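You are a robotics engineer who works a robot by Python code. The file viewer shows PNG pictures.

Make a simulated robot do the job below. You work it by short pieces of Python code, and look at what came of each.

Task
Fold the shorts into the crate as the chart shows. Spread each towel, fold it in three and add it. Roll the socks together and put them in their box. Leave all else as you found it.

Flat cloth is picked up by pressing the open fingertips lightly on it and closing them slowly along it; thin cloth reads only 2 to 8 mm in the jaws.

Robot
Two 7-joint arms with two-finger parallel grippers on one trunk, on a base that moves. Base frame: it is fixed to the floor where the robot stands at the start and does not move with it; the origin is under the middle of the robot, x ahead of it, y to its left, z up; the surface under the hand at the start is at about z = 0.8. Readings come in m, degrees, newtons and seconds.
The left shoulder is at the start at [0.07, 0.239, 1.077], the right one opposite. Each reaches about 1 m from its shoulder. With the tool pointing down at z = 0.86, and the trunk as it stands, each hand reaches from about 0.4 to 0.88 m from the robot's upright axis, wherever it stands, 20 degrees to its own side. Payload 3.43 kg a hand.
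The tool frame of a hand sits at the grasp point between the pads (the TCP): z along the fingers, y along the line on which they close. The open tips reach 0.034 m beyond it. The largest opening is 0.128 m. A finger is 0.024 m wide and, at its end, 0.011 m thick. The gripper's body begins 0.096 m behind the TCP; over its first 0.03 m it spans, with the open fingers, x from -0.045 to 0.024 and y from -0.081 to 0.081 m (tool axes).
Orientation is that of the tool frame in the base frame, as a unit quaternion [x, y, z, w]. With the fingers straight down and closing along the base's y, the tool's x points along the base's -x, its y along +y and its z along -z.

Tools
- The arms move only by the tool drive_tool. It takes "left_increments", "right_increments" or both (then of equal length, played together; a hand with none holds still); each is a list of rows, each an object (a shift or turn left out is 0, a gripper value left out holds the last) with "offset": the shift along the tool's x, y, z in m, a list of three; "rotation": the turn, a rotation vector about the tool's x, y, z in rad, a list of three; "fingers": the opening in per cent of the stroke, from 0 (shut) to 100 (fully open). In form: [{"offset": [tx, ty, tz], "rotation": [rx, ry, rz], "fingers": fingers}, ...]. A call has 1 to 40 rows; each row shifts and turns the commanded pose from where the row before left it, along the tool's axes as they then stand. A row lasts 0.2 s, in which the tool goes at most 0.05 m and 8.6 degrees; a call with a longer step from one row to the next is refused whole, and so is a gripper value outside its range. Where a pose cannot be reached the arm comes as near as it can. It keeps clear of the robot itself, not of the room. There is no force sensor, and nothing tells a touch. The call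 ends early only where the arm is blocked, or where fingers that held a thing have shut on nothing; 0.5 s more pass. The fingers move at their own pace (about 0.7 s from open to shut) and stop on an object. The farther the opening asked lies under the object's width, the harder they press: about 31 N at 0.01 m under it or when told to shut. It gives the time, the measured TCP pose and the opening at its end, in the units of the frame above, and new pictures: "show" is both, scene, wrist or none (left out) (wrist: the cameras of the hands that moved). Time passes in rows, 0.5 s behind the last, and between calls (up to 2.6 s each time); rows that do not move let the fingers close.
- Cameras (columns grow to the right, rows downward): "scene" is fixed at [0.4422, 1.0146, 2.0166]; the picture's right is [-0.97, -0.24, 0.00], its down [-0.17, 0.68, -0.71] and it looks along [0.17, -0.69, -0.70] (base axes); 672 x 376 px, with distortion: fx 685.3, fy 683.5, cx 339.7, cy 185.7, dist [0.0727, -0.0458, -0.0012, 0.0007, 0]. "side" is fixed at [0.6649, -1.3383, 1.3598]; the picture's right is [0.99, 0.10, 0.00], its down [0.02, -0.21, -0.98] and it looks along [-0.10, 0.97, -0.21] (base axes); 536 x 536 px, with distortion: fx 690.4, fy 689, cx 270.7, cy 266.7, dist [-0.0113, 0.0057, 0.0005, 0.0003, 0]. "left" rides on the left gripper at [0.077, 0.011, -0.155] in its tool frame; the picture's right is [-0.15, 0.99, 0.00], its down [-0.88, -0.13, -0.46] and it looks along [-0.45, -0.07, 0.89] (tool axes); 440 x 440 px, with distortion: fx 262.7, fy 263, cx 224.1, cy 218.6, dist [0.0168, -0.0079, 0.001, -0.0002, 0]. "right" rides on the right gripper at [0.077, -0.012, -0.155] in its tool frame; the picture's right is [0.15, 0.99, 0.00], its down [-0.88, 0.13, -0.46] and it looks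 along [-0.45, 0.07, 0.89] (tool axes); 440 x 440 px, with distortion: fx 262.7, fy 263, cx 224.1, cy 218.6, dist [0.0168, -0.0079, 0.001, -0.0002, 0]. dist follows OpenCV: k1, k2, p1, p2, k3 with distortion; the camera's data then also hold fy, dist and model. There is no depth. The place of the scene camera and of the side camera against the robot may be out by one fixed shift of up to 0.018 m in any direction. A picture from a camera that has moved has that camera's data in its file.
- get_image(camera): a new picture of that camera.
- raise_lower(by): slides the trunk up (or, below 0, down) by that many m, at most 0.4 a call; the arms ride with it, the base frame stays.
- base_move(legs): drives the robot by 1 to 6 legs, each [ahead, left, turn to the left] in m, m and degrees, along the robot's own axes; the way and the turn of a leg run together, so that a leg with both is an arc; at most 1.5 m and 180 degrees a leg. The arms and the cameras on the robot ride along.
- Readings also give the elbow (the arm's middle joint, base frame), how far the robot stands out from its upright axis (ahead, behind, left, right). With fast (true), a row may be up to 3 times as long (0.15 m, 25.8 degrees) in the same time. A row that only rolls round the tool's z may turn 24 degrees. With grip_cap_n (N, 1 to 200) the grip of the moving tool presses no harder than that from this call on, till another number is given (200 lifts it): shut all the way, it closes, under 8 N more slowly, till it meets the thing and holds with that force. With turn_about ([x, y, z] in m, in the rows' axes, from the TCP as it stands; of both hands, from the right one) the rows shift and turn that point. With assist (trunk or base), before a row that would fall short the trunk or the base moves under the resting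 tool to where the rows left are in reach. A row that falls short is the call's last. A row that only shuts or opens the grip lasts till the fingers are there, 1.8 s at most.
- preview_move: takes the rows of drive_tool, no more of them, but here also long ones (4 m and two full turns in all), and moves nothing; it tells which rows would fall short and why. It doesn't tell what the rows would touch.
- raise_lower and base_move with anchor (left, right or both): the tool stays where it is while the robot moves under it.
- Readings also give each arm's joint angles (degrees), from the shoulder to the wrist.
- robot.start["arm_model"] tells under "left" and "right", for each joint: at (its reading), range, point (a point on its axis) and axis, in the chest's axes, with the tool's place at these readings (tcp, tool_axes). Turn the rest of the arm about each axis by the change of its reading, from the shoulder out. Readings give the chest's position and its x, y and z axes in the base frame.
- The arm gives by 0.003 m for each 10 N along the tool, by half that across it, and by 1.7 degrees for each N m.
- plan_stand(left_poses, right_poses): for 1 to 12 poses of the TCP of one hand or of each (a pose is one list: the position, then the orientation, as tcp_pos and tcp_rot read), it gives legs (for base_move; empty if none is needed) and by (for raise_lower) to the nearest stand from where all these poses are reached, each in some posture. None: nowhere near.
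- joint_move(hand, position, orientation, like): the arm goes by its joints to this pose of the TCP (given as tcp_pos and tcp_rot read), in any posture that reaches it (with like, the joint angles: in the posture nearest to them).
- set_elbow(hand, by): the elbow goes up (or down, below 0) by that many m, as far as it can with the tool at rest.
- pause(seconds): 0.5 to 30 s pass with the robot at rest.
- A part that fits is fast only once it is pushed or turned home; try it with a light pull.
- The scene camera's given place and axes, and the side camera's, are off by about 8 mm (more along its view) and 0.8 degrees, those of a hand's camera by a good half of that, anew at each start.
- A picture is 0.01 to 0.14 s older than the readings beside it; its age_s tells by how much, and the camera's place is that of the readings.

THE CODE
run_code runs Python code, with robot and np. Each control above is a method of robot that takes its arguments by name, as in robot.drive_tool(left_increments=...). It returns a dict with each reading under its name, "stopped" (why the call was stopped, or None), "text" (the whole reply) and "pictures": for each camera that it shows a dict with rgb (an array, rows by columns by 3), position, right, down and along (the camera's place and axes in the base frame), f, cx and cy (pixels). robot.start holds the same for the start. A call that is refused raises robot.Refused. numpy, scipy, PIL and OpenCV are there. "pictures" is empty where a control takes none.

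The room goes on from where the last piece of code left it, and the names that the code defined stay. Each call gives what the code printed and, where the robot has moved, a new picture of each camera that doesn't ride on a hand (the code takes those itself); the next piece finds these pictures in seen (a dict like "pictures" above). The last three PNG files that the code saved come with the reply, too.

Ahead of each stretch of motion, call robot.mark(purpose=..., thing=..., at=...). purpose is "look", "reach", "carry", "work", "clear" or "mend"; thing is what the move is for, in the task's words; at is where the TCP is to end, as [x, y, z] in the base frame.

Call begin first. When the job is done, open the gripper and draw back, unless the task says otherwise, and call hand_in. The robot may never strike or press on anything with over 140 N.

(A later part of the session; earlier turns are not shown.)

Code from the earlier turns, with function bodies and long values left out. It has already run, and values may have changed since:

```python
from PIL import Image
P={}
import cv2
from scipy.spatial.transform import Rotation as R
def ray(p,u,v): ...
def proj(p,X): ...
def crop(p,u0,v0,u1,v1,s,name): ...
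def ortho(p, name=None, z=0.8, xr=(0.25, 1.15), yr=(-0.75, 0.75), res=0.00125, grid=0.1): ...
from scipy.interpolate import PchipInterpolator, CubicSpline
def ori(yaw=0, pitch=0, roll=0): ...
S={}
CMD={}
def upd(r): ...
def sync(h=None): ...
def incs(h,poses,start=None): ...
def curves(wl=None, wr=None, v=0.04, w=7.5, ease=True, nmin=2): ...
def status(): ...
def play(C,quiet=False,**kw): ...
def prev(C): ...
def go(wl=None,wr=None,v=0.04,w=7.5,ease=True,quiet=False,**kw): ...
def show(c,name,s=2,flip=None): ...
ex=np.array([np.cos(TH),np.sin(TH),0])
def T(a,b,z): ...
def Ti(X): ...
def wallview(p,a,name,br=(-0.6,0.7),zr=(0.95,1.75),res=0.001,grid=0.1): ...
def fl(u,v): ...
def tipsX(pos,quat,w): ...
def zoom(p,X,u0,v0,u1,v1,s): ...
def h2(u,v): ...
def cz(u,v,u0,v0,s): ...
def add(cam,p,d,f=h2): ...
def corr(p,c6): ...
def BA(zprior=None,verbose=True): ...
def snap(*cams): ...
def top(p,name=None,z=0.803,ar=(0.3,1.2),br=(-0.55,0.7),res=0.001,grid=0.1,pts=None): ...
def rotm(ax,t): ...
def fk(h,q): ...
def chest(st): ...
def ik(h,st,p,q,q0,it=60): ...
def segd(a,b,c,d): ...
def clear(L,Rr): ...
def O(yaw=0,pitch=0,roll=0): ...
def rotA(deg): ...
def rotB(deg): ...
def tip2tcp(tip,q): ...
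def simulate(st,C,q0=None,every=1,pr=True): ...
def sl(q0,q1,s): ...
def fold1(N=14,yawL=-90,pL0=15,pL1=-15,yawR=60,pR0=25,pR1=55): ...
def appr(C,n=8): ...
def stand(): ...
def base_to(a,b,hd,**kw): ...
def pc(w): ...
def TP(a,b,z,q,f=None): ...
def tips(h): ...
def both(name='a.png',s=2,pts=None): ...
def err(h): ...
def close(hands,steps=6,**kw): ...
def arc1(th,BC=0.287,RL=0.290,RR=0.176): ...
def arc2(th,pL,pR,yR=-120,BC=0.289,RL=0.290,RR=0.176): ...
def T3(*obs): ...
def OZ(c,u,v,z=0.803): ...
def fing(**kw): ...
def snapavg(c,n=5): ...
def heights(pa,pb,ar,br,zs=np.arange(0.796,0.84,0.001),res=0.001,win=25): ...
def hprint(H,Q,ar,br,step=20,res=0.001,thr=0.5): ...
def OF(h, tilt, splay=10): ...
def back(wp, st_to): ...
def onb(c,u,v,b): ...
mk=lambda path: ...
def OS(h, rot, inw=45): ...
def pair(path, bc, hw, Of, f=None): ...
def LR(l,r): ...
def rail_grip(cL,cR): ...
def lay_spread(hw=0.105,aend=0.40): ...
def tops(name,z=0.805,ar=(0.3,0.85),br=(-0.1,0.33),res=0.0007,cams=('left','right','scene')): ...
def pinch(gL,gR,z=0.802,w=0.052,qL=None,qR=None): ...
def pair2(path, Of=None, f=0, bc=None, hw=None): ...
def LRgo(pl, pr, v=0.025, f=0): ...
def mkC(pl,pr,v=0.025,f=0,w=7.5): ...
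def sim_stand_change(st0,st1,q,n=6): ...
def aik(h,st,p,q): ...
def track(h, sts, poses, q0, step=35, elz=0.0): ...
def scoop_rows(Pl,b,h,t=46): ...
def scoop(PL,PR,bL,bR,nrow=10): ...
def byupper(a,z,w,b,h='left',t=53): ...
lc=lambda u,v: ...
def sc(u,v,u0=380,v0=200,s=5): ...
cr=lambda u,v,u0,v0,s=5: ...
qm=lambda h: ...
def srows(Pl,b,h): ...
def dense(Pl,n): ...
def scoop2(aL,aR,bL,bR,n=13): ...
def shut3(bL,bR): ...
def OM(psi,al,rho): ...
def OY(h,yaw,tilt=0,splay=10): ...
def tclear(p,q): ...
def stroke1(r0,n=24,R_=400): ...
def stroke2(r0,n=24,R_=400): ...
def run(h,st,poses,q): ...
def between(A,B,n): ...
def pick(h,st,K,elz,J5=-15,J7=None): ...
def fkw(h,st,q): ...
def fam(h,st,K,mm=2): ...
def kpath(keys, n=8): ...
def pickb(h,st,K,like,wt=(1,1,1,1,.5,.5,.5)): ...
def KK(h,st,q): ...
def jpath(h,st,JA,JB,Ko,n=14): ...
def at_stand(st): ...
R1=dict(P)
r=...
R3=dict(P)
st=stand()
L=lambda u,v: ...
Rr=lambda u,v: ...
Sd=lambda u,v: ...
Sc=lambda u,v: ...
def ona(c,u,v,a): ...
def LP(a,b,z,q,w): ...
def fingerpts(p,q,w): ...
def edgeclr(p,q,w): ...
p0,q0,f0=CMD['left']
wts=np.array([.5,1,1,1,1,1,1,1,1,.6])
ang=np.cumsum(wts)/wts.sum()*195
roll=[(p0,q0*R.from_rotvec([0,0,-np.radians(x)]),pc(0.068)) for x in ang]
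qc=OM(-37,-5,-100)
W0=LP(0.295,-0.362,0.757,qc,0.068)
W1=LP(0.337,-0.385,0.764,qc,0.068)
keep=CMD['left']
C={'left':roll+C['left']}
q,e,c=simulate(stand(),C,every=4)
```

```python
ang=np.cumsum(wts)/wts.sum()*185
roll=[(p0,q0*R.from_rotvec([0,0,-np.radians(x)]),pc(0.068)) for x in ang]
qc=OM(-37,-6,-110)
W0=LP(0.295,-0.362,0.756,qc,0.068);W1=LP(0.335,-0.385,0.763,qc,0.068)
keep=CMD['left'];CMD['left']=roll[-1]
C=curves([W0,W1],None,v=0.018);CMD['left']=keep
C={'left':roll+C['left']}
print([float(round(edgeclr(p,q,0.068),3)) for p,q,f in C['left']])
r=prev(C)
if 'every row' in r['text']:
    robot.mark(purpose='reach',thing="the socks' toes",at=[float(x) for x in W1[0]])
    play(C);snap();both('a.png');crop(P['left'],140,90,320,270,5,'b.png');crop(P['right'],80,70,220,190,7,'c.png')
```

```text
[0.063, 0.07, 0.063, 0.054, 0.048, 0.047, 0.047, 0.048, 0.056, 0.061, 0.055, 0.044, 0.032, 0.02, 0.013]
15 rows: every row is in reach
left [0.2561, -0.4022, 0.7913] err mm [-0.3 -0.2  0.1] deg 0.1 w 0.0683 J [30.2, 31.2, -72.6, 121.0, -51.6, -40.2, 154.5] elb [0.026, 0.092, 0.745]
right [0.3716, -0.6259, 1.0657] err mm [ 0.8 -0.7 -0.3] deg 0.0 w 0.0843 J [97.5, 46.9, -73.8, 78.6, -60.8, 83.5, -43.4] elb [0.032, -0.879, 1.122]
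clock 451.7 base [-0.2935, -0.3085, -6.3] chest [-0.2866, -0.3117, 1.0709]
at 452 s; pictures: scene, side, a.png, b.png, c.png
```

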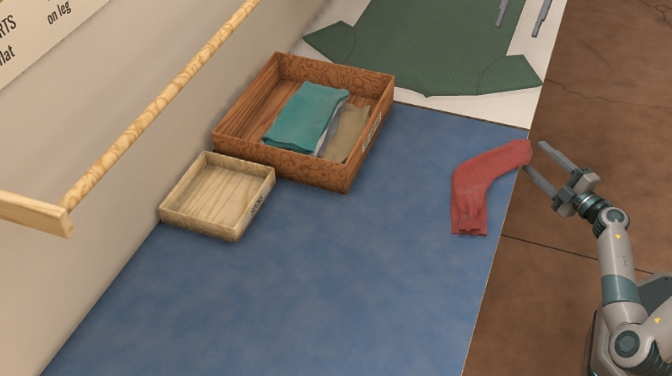

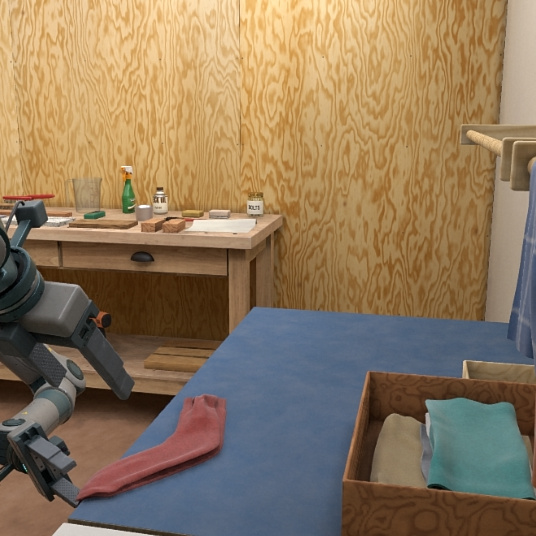

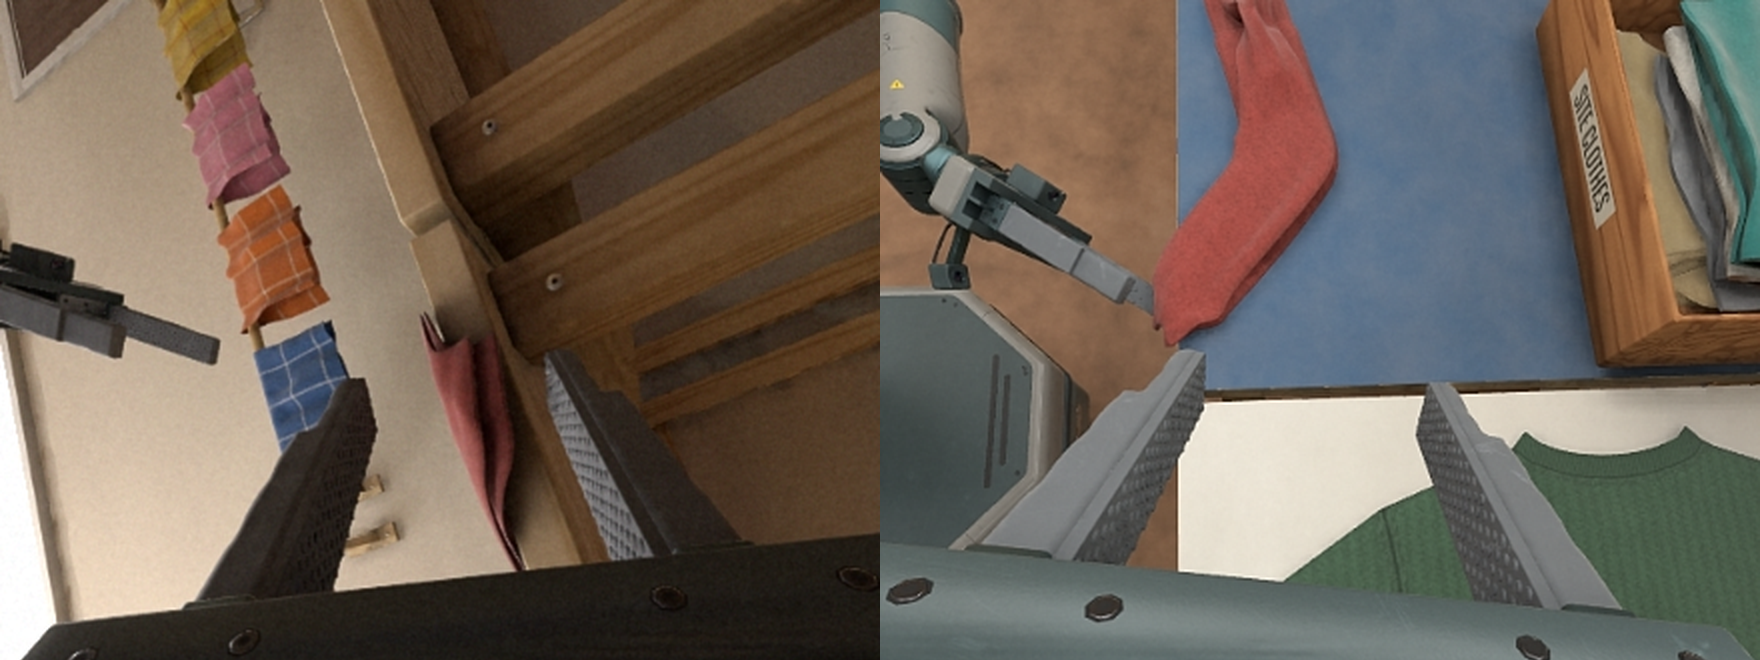

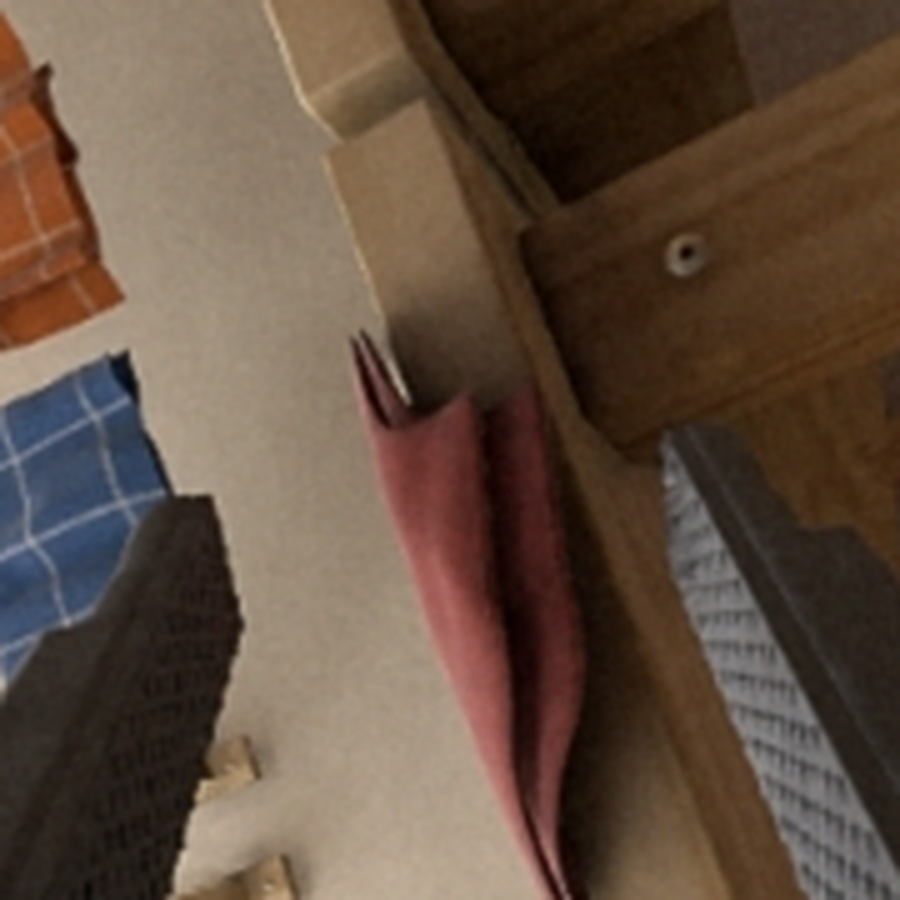

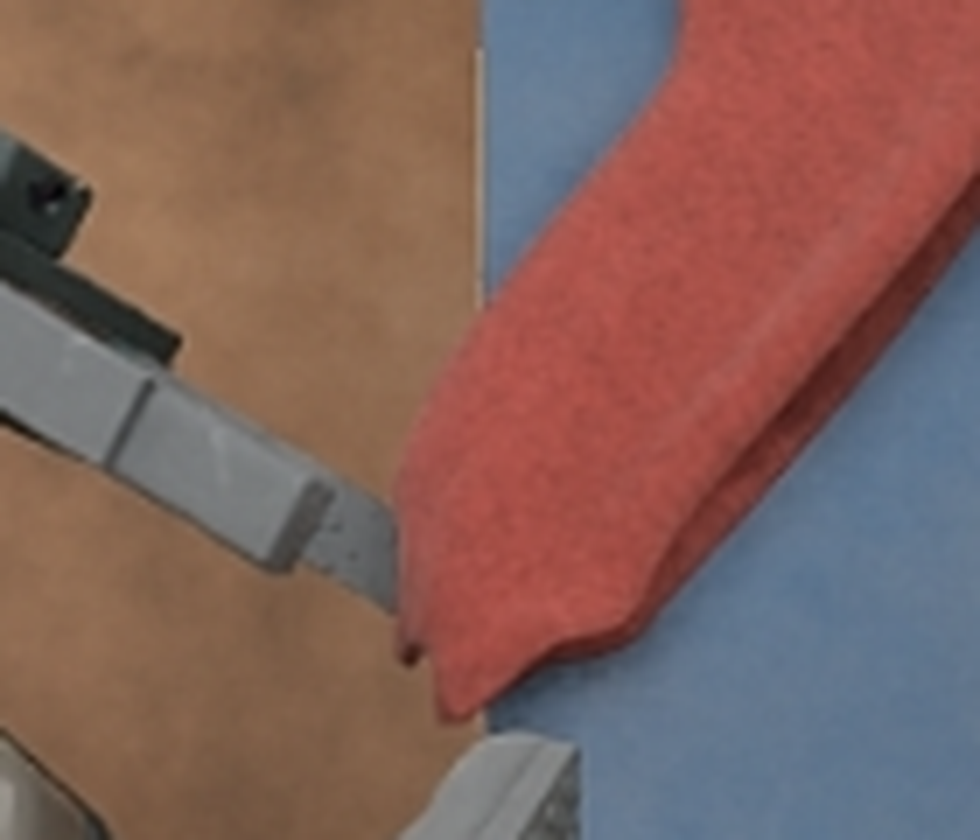

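```python
L2=lambda u,v:(P['left'],)+cr(u,v,140,90,5)
L1=lambda u,v:(R3['left'],)+cr(u,v,150,70,7)
print('corner top',T3(L2(324,158),L1(665,815)),'corner bottom',T3(L2(425,100),L1(565,875)))
print('lo inner tip',T3(L2(530,385),L1(420,800)),'up inner tip',T3(L2(468,395),L1(482,770)),'outer',T3(L2(352,338),L1(618,700)))
# where does the right camera see the left fingertips? (checks its calibration)
p,q,f=CMD['left'];X=fingerpts(p,q,0.0683);uv=proj(P['right'],np.array([T(*x) for x in X]))
im=np.array(Image.fromarray(P['right']['rgb'][70:190,80:220]).resize((980,840),Image.LANCZOS))
for u,v in uv: cv2.circle(im,(int((u-80+.5)*7),int((v-70+.5)*7)),4,(0,255,0),-1)
Image.fromarray(im).save('a.png');print(X)
```

```text
corner top (array([ 0.3466, -0.4733,  0.7996]), [0.0001, 0.0001]) corner bottom (array([ 0.3486, -0.4747,  0.7789]), [0.0, 0.0])
lo inner tip (array([ 0.3242, -0.4079,  0.775 ]), [0.0003, 0.0003]) up inner tip (array([ 0.325 , -0.411 ,  0.7845]), [0.0005, 0.0005]) outer (array([ 0.344 , -0.4376,  0.8048]), [0.0006, 0.0006])
[[ 0.3415 -0.3757  0.7669]
 [ 0.3446 -0.3733  0.7567]
 [ 0.3196 -0.3515  0.7466]
 [ 0.3145 -0.3554  0.7634]
 [ 0.3286 -0.3942  0.7588]
 [ 0.3317 -0.3919  0.7485]
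 [ 0.3067 -0.37    0.7384]
 [ 0.3016 -0.3739  0.7552]
 [ 0.3221 -0.3903  0.8308]
 [ 0.3189 -0.3927  0.8411]
 [ 0.2899 -0.3738  0.844 ]
 [ 0.2951 -0.37    0.8272]
 [ 0.3092 -0.4089  0.8226]
 [ 0.3061 -0.4112  0.8329]
 [ 0.2771 -0.3924  0.8359]
 [ 0.2822 -0.3885  0.8191]]
at 452 s; pictures: a.png
```

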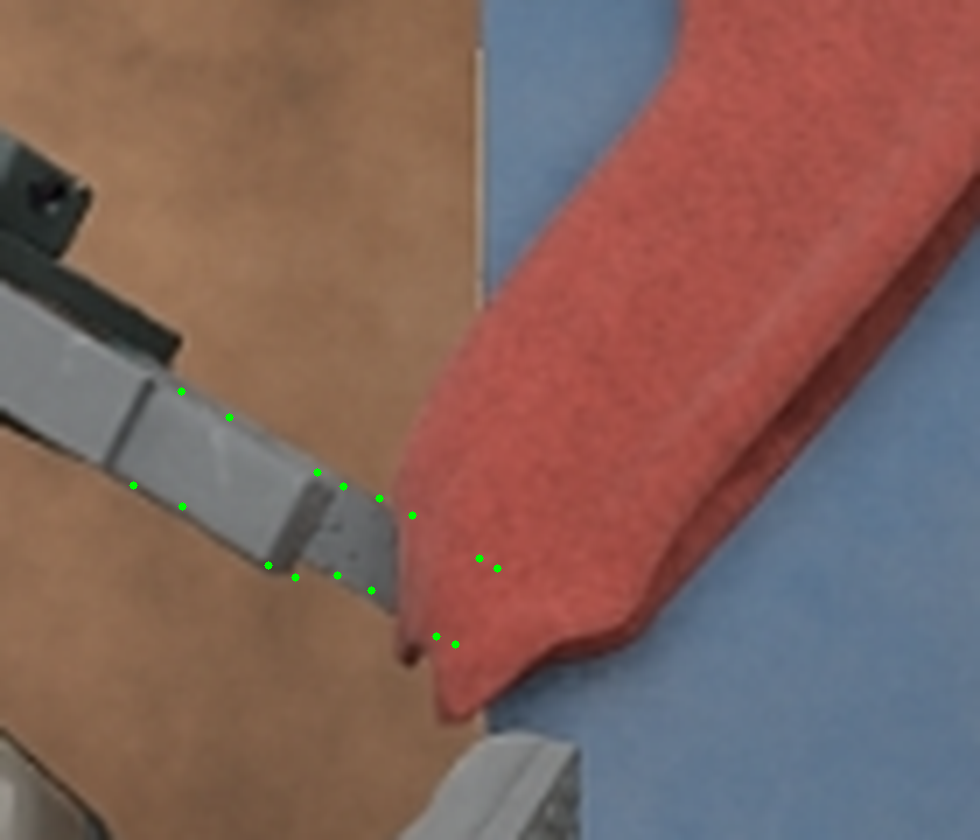

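```python
W2=LP(0.3365,-0.393,0.778,qc,0.062);W3=LP(0.3365,-0.402,0.803,qc,0.052);W4=LP(0.339,-0.403,0.818,OM(-37,-3,-108),0.045)
C=curves([W2,W3,W4],None,v=0.011)
print([float(round(edgeclr(p,q,f*0.00128),4)) for p,q,f in C['left']])
r=prev(C)
if 'every row' in r['text']:
    robot.mark(purpose='reach',thing="the socks' toes",at=[float(x) for x in W4[0]])
    play(C);snap();crop(P['left'],140,90,320,270,5,'b.png');crop(P['right'],80,70,220,190,7,'c.png');crop(P['side'],30,430,150,520,8,'a.png')
```

```text
[0.0089, 0.006, 0.0028, 0.0029, 0.0061, 0.0108]
6 rows: every row is in reach
left [0.2628, -0.4187, 0.8372] err mm [-0.4 -0.4 -0.4] deg 0.4 w 0.0442 J [38.0, 29.5, -74.5, 126.2, -35.9, -48.5, 145.9] elb [0.07, 0.076, 0.77]
right [0.3716, -0.6259, 1.0657] err mm [ 0.8 -0.7 -0.3] deg 0.0 w 0.0843 J [97.6, 46.9, -73.8, 78.6, -60.7, 83.5, -43.4] elb [0.032, -0.879, 1.121]
clock 453.6 base [-0.2935, -0.3085, -6.3] chest [-0.2865, -0.3117, 1.0699]
at 454 s; pictures: scene, side, b.png, c.png, a.png
```

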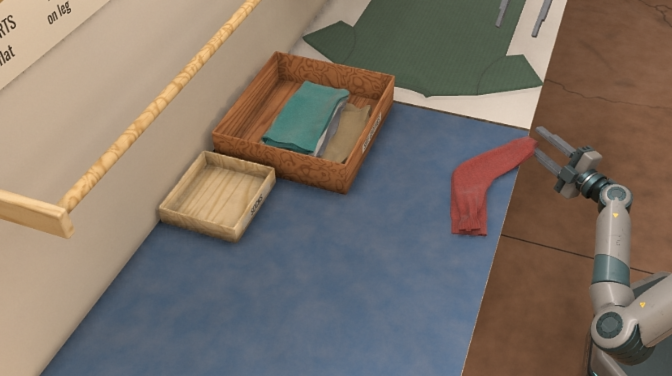

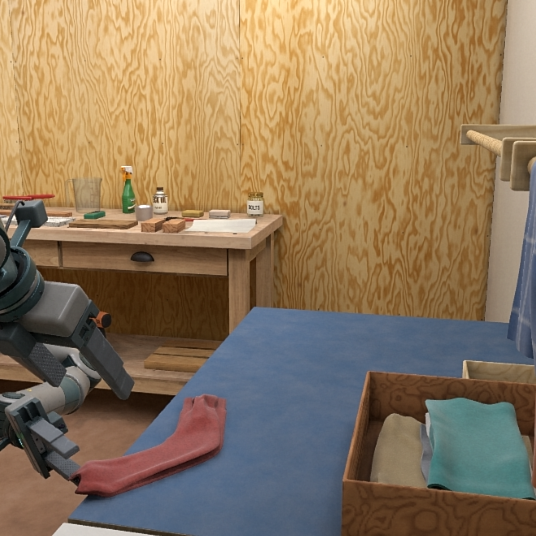

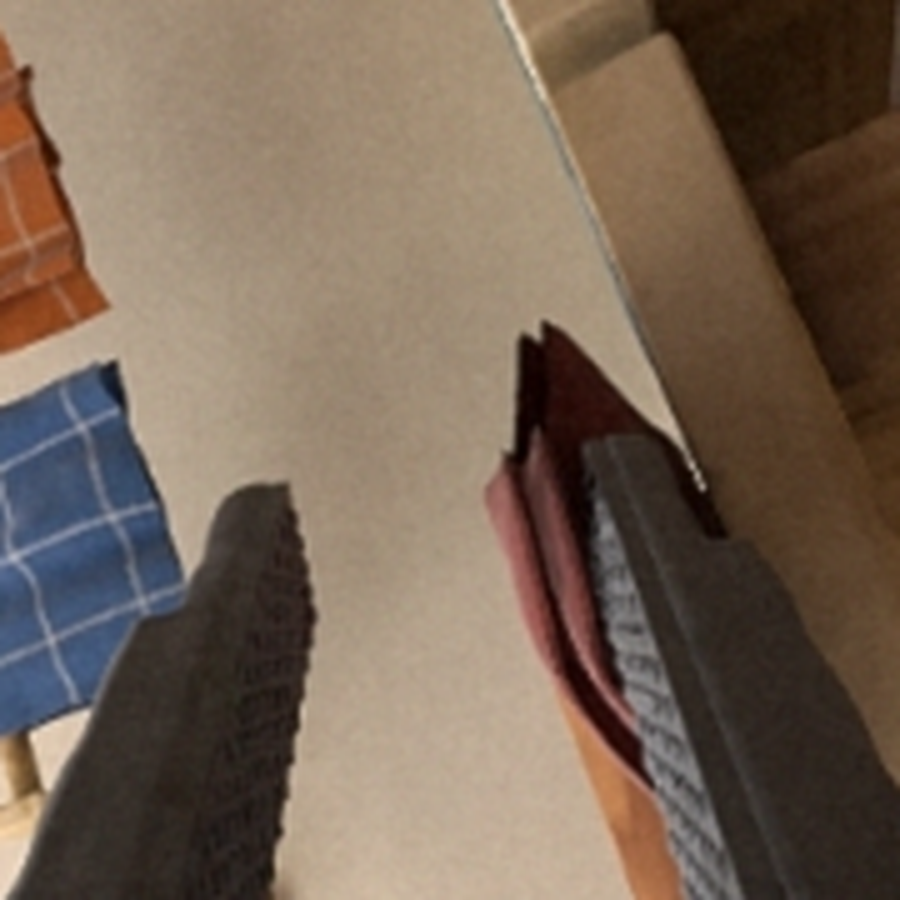

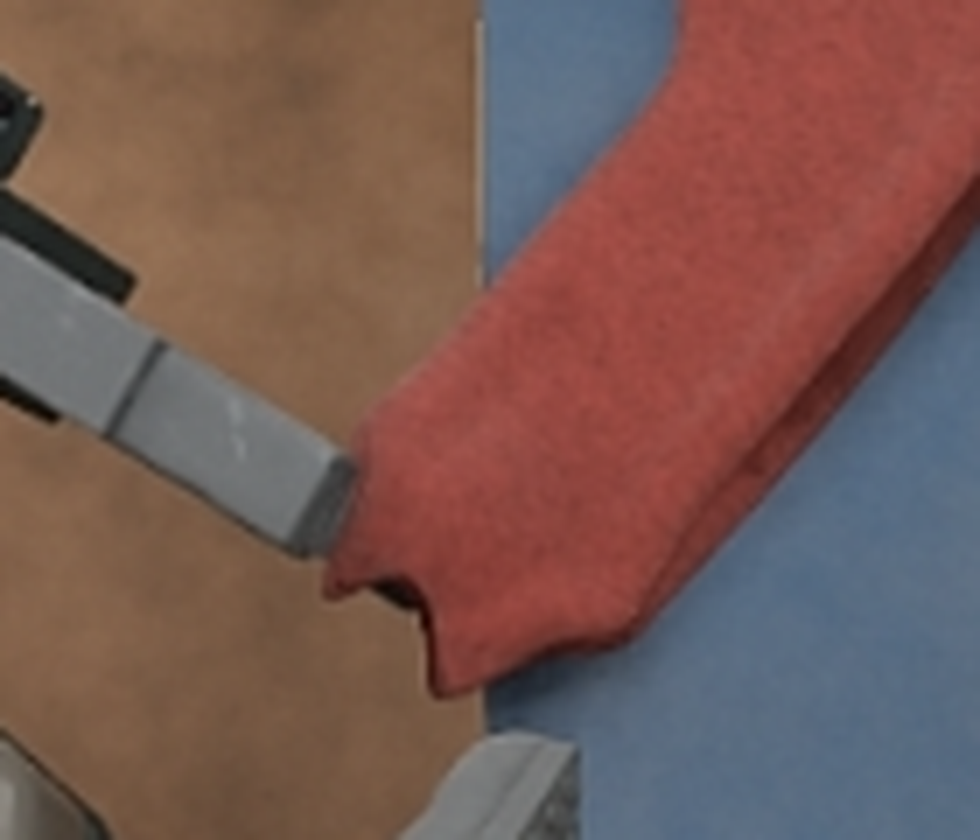

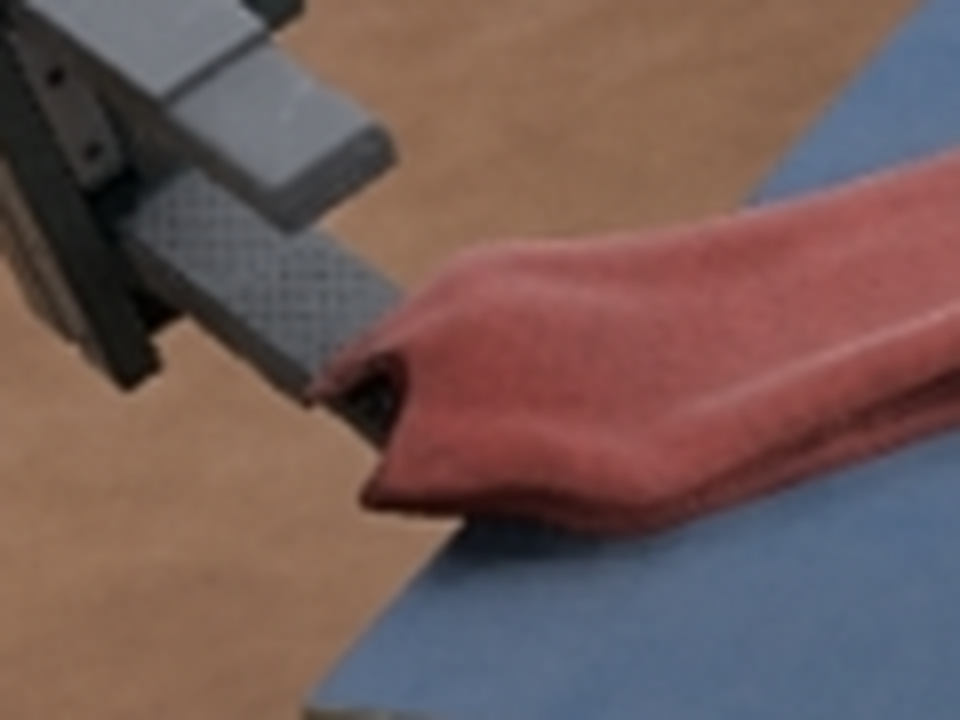

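```python
W5=LP(0.367,-0.415,0.8165,OM(-37,0,-102),0.034)
C=curves([W5],None,v=0.016)
print([float(round(edgeclr(p,q,f*0.00128),4)) for p,q,f in C['left']])
r=prev(C)
if 'every row' in r['text']:
    robot.mark(purpose='reach',thing="the socks' toes",at=[float(x) for x in W5[0]])
    play(C);snap();crop(P['left'],140,90,320,270,5,'b.png');crop(P['right'],80,70,220,190,7,'c.png');crop(P['side'],30,430,150,520,8,'a.png')
```

```text
[0.0102, 0.0032, 0.0028, 0.0009]
4 rows: every row is in reach
left [0.2929, -0.4317, 0.8332] err mm [ 0.1 -0.2  0.1] deg 0.4 w 0.0333 J [39.7, 27.7, -72.5, 121.6, -29.3, -46.0, 149.3] elb [0.081, 0.063, 0.78]
right [0.3715, -0.6259, 1.0656] err mm [ 0.7 -0.7 -0.4] deg 0.0 w 0.0843 J [97.0, 47.1, -73.9, 79.1, -60.9, 83.0, -43.5] elb [0.031, -0.881, 1.124]
clock 455.1 base [-0.2935, -0.3085, -6.3] chest [-0.2864, -0.3118, 1.0765]
at 456 s; pictures: scene, side, b.png, c.png, a.png
```

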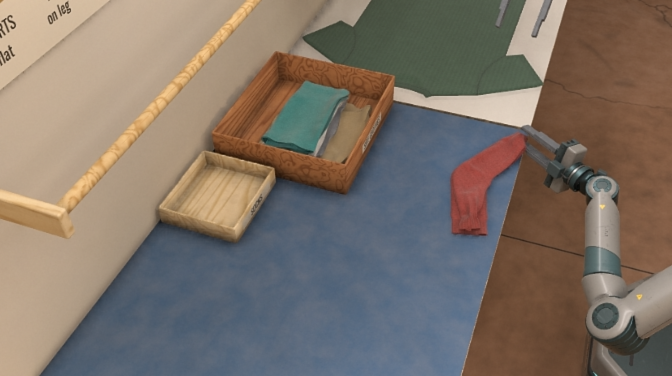

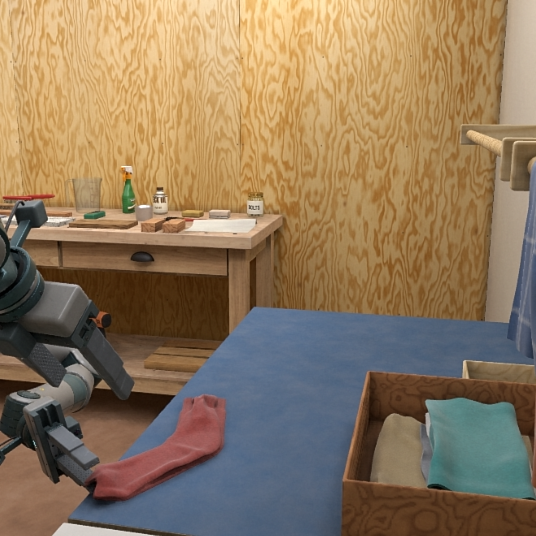

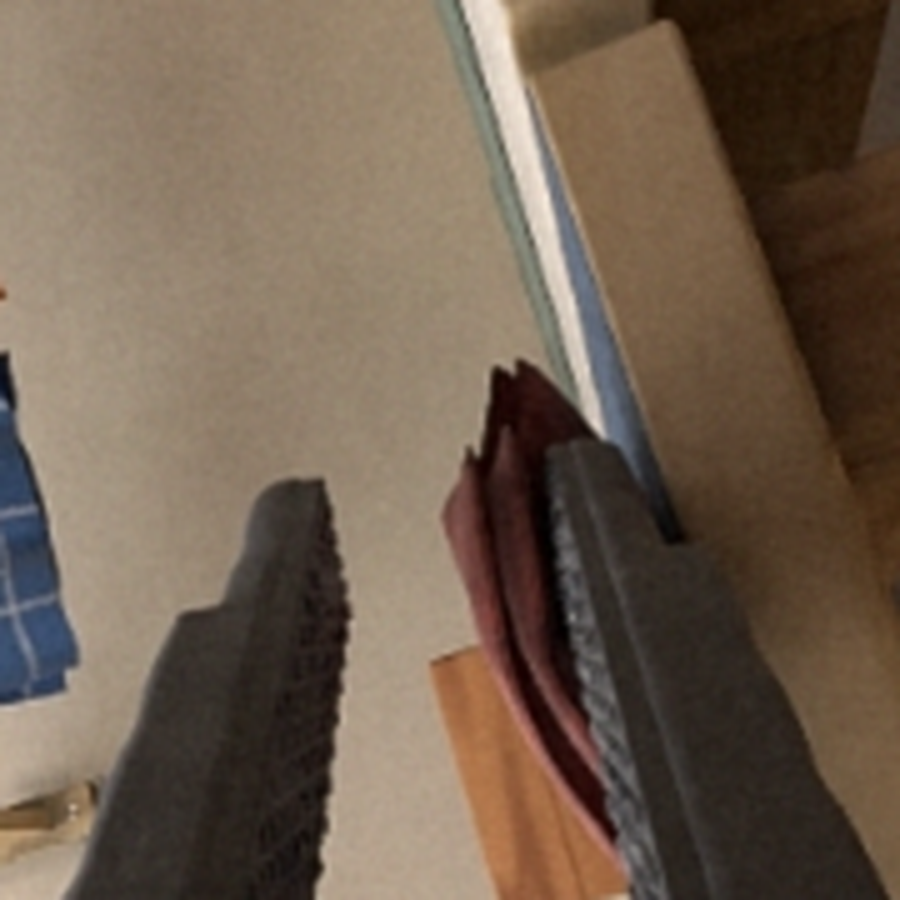

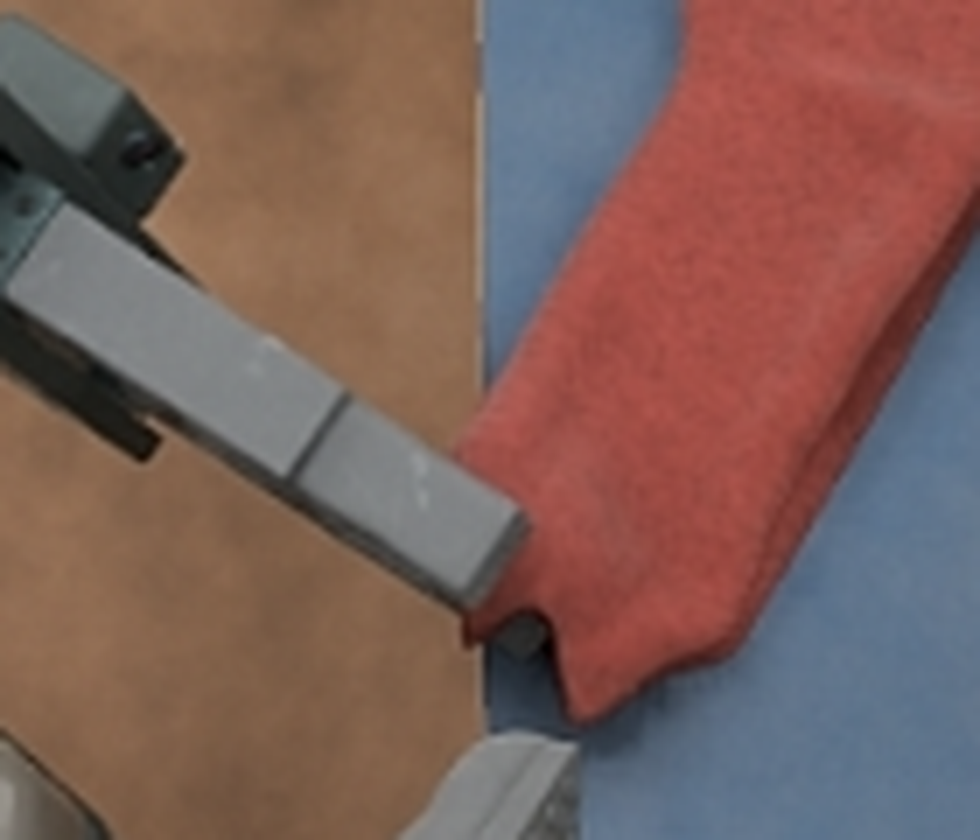

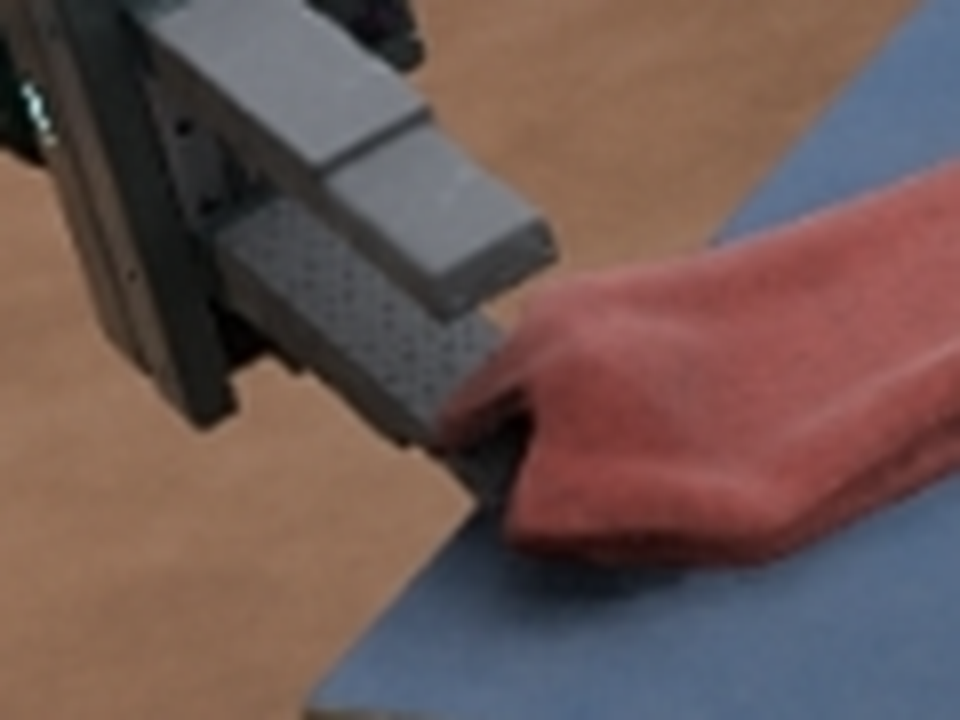

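```python
robot.mark(purpose='reach',thing="the socks' toes",at=[float(x) for x in CMD['left'][0]])
close(['left'],steps=4)
snap();crop(P['left'],140,90,320,270,5,'b.png');crop(P['right'],80,70,220,190,7,'c.png');crop(P['side'],30,430,150,520,8,'a.png')
print(tips('left'))
```

```text
left [0.2936, -0.4315, 0.8326] err mm [ 0.8  0.  -0.5] deg 0.3 w 0.0034 J [39.3, 27.7, -72.2, 121.3, -30.1, -45.4, 149.5] elb [0.079, 0.063, 0.779]
right [0.3716, -0.6259, 1.0656] err mm [ 0.8 -0.7 -0.4] deg 0.0 w 0.0843 J [97.0, 47.1, -73.9, 79.1, -60.9, 83.0, -43.5] elb [0.031, -0.881, 1.124]
clock 457.3 base [-0.2935, -0.3085, -6.3] chest [-0.2864, -0.3118, 1.0765]
[ 0.3656 -0.4178  0.8327]
at 458 s; pictures: scene, side, b.png, c.png, a.png
```

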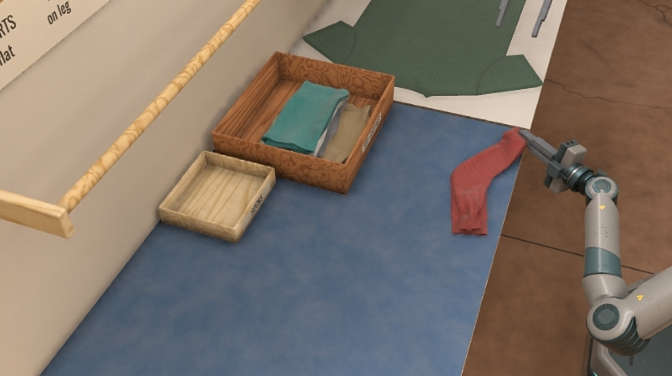

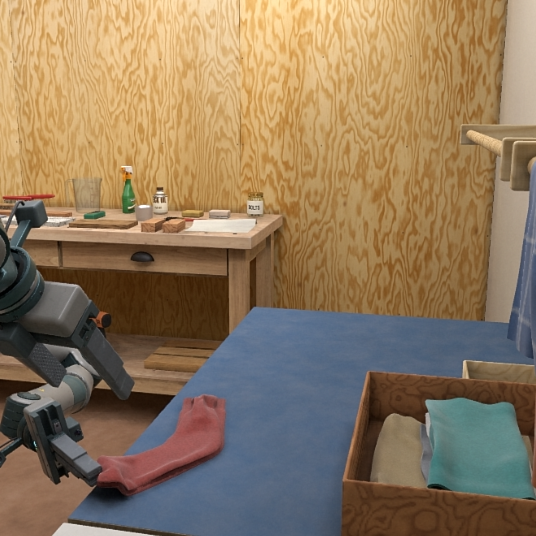

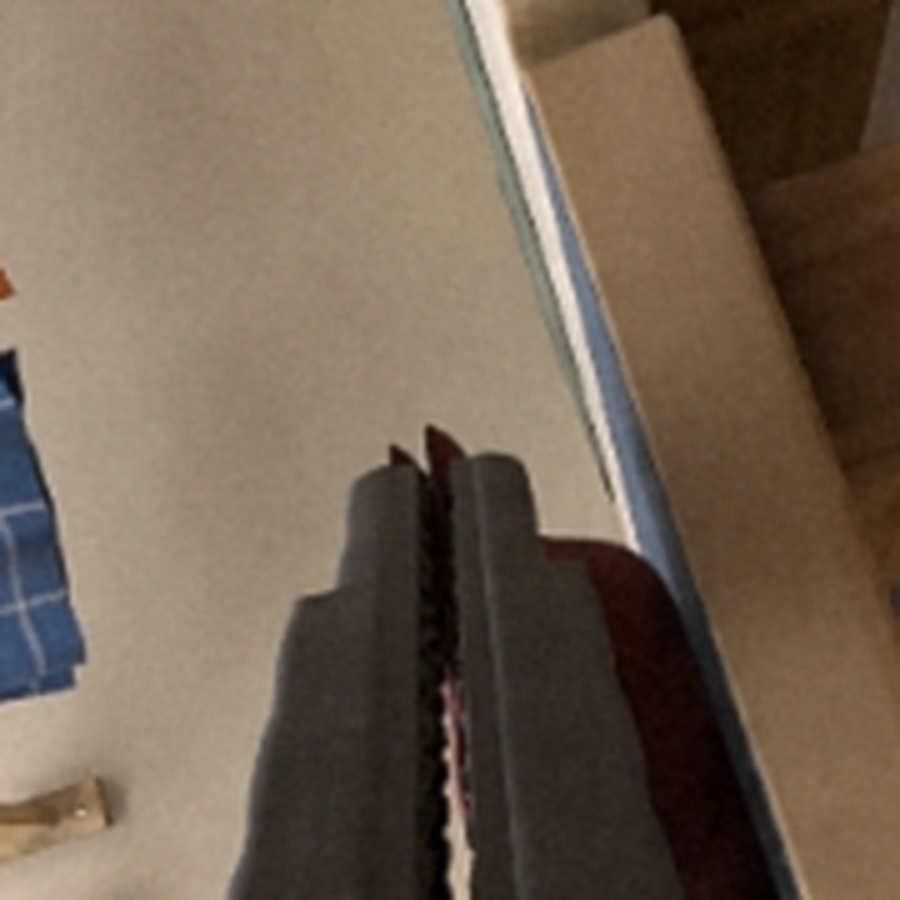

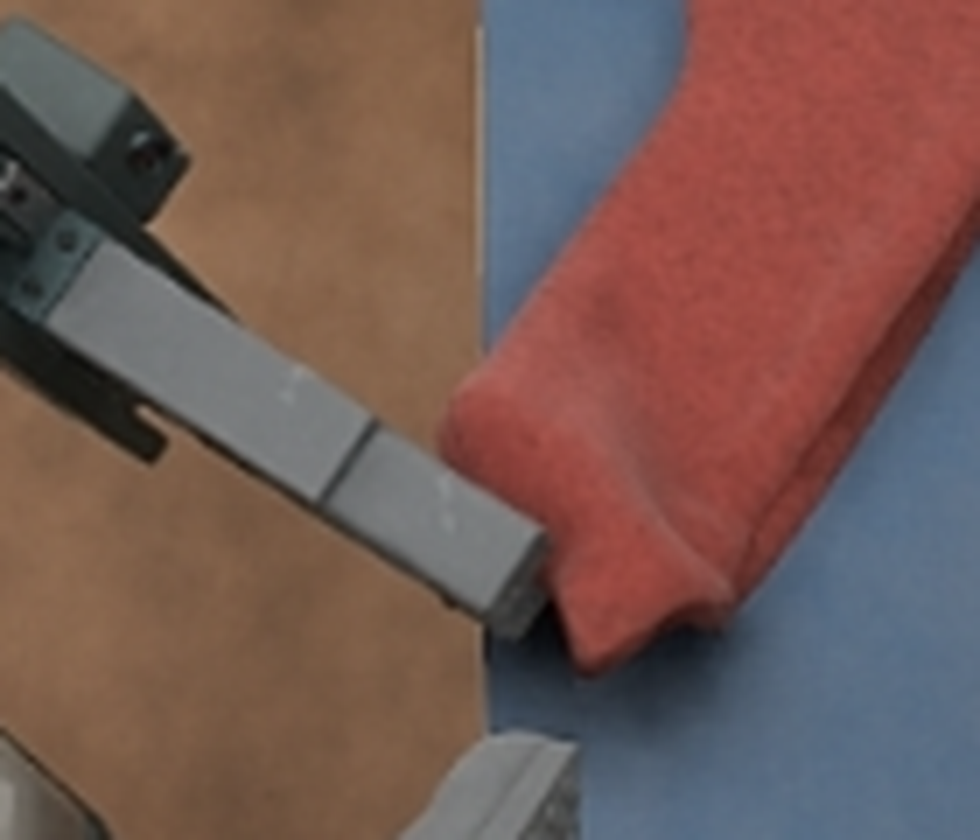

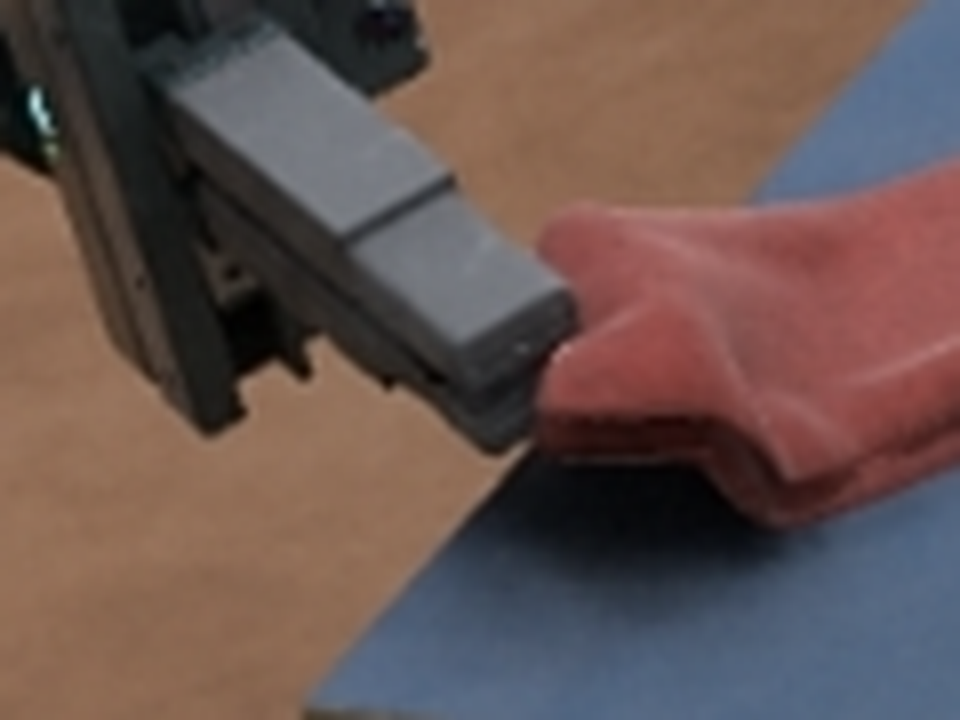

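```python
t0=Ti(CMD['left'][0]+CMD['left'][1].apply([0,0,0.034]))
keys=[tuple(t0)+(-37,0,-102),(0.375,-0.40,0.885,-38,-6,-160),(0.39,-0.375,0.945,-45,-10,-235),(0.41,-0.355,1.0,-68,-12,-325),(0.42,-0.35,1.04,-90,0,-420),(0.43,-0.35,1.04,-95,18,-520),(0.44,-0.35,1.02,-92,22,-600)]
ps,kk=kpath(keys,6)
Q=run('left',stand(),ps,np.radians(S['left_joint angles']))
for i in range(0,len(Q),3): print(i,kk[i].round(2),np.degrees(Q[i][0]).round().astype(int),Ti(Q[i][1]['el']).round(2),'tc %.3f'%tclear(*ps[i][:2]))
print(len(Q),len(ps))
r=robot.preview_move(left_increments=incs('left',ps[1:]));print(r['text']);print([k for k in r])
```

```text
0 [   0.36   -0.42    0.83  -37.      0.   -102.  ] [ 40  27 -72 120 -29 -45 150] [0.07 0.07 0.78] tc 0.069
3 [   0.37   -0.41    0.86  -37.28   -3.28 -129.01] [ 47  30 -79 121 -35 -47 134] [0.1  0.09 0.82] tc 0.044
6 [   0.38   -0.4     0.88  -38.     -6.   -160.  ] [ 56  32 -88 121 -39 -50 113] [0.13 0.1  0.87] tc 0.040
9 [   0.38   -0.39    0.91  -40.38   -8.27 -195.45] [ 67  35 -97 122 -43 -52  90] [0.15 0.12 0.93] tc 0.060
12 [   0.39   -0.38    0.94  -45.    -10.   -235.  ] [  78   37 -107  121  -48  -49   65] [0.16 0.13 1.  ] tc 0.055
15 [   0.4    -0.36    0.97  -55.03  -11.33 -278.67] [  88   40 -114  116  -66  -41   47] [0.16 0.15 1.05] tc 0.063
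18 [   0.41   -0.36    1.    -68.    -12.   -325.  ] [  95   40 -118  106  -97  -38   38] [0.16 0.15 1.09] tc 0.094
21 [   0.42   -0.35    1.03  -80.79   -7.8  -371.87] [ 102   37 -123   95 -124  -43   26] [0.16 0.14 1.13] tc 0.144
24 [   0.42   -0.35    1.04  -90.      0.   -420.  ] [ 105   34 -122   85 -145  -50    1] [0.17 0.12 1.16] tc 0.155
27 [   0.42   -0.35    1.04  -93.52    9.98 -471.07] [ 106   33 -117   80 -164  -51  -32] [0.17 0.11 1.16] tc 0.176
30 [   0.43   -0.35    1.04  -95.     18.   -520.  ] [ 112   28 -126   76 -164  -55  -79] [0.18 0.08 1.21] tc 0.193
33 [   0.44   -0.35    1.03  -94.38   20.82 -562.36] [ 114   27 -128   75 -164  -54 -120] [0.18 0.07 1.22] tc 0.205
36 [   0.44   -0.35    1.02  -92.     22.   -600.  ] [ 114   27 -129   77 -164  -51 -158] [0.18 0.07 1.22] tc 0.189
37 37
every row is in reach
['stopped', 'text', 'every row is in reach', 'pictures']
at 458 s; pictures: scene, side
```

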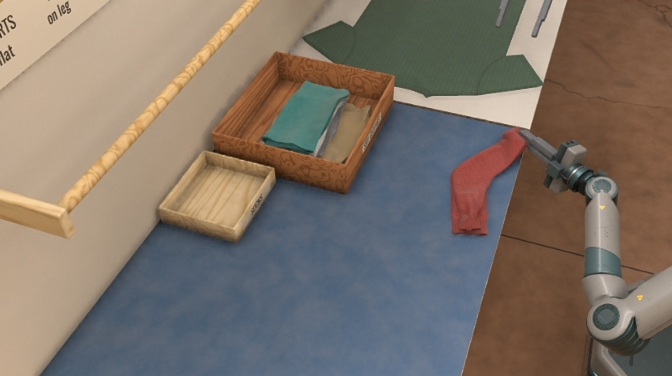

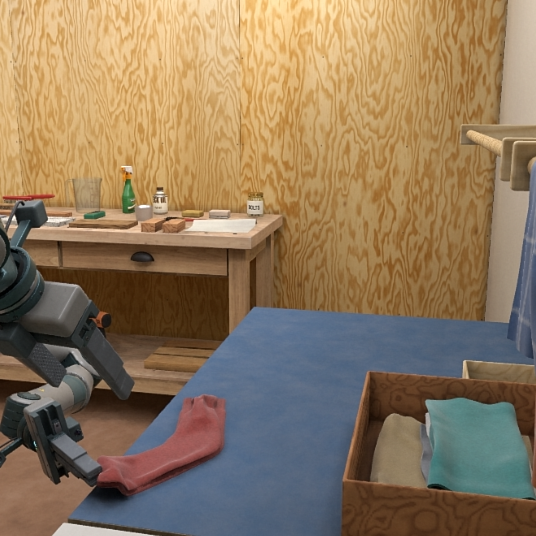

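```python
def wind(keys,ta,tb,w=8.0,v=0.03):
    K=np.array(keys,float);f=PchipInterpolator(np.arange(len(K)),K);tt=np.linspace(ta,tb,300)
    W=[TP(x[0],x[1],x[2],OM(x[3],x[4],x[5]),0) for x in f(tt)]
    d=np.r_[0,np.cumsum([max(np.degrees((W[i][1].inv()*W[i+1][1]).magnitude())/w,np.linalg.norm(W[i+1][0]-W[i][0])/v) for i in range(len(W)-1)])]
    N=int(np.ceil(d[-1]+1));wt=np.ones(N);wt[0]=wt[-1]=0.5;s=np.cumsum(wt)/wt.sum()*d[-1]
    return [TP(x[0],x[1],x[2],OM(x[3],x[4],x[5]),0) for x in f(np.interp(s,d,tt))]
def look3():
    snap();t=T(*tips('left'))
    ims=[]
    for c,r_,s in(('right',100,3),('scene',60,5),('side',100,3)):
        u,v=proj(P[c],np.array([t-np.array([0,0,0.05])]))[0];H,Wd=P[c]['rgb'].shape[:2]
        u0=int(np.clip(u-r_,0,Wd-2*r_));v0=int(np.clip(v-r_,0,H-2*r_));print(c,'crop',u0,v0,s)
        ims.append(np.array(Image.fromarray(P[c]['rgb'][v0:v0+2*r_,u0:u0+2*r_]).resize((600,600),Image.LANCZOS)))
    Image.fromarray(np.hstack(ims)).save('a.png');both('b.png')
C={'left':wind(keys,0,2)}
robot.mark(purpose='work',thing='roll the socks together',at=[float(x) for x in C['left'][-1][0]])
play(C);look3()
```

```text
left [0.327, -0.3885, 0.939] err mm [ 0.8  0.3 -0.1] deg 0.2 w 0.0034 J [78.1, 37.8, -106.2, 122.8, -47.7, -49.9, 62.9] elb [0.177, 0.119, 0.994]
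right [0.3716, -0.6256, 1.0656] err mm [ 0.8 -0.4 -0.4] deg 0.0 w 0.0843 J [97.0, 47.2, -73.9, 79.2, -60.9, 82.9, -43.5] elb [0.03, -0.881, 1.125]
clock 462.3 base [-0.2935, -0.3085, -6.3] chest [-0.286, -0.3115, 1.0767]
right crop 66 5 3
scene crop 451 63 5
side crop 23 325 3
at 462 s; pictures: scene, side, a.png, b.png
```

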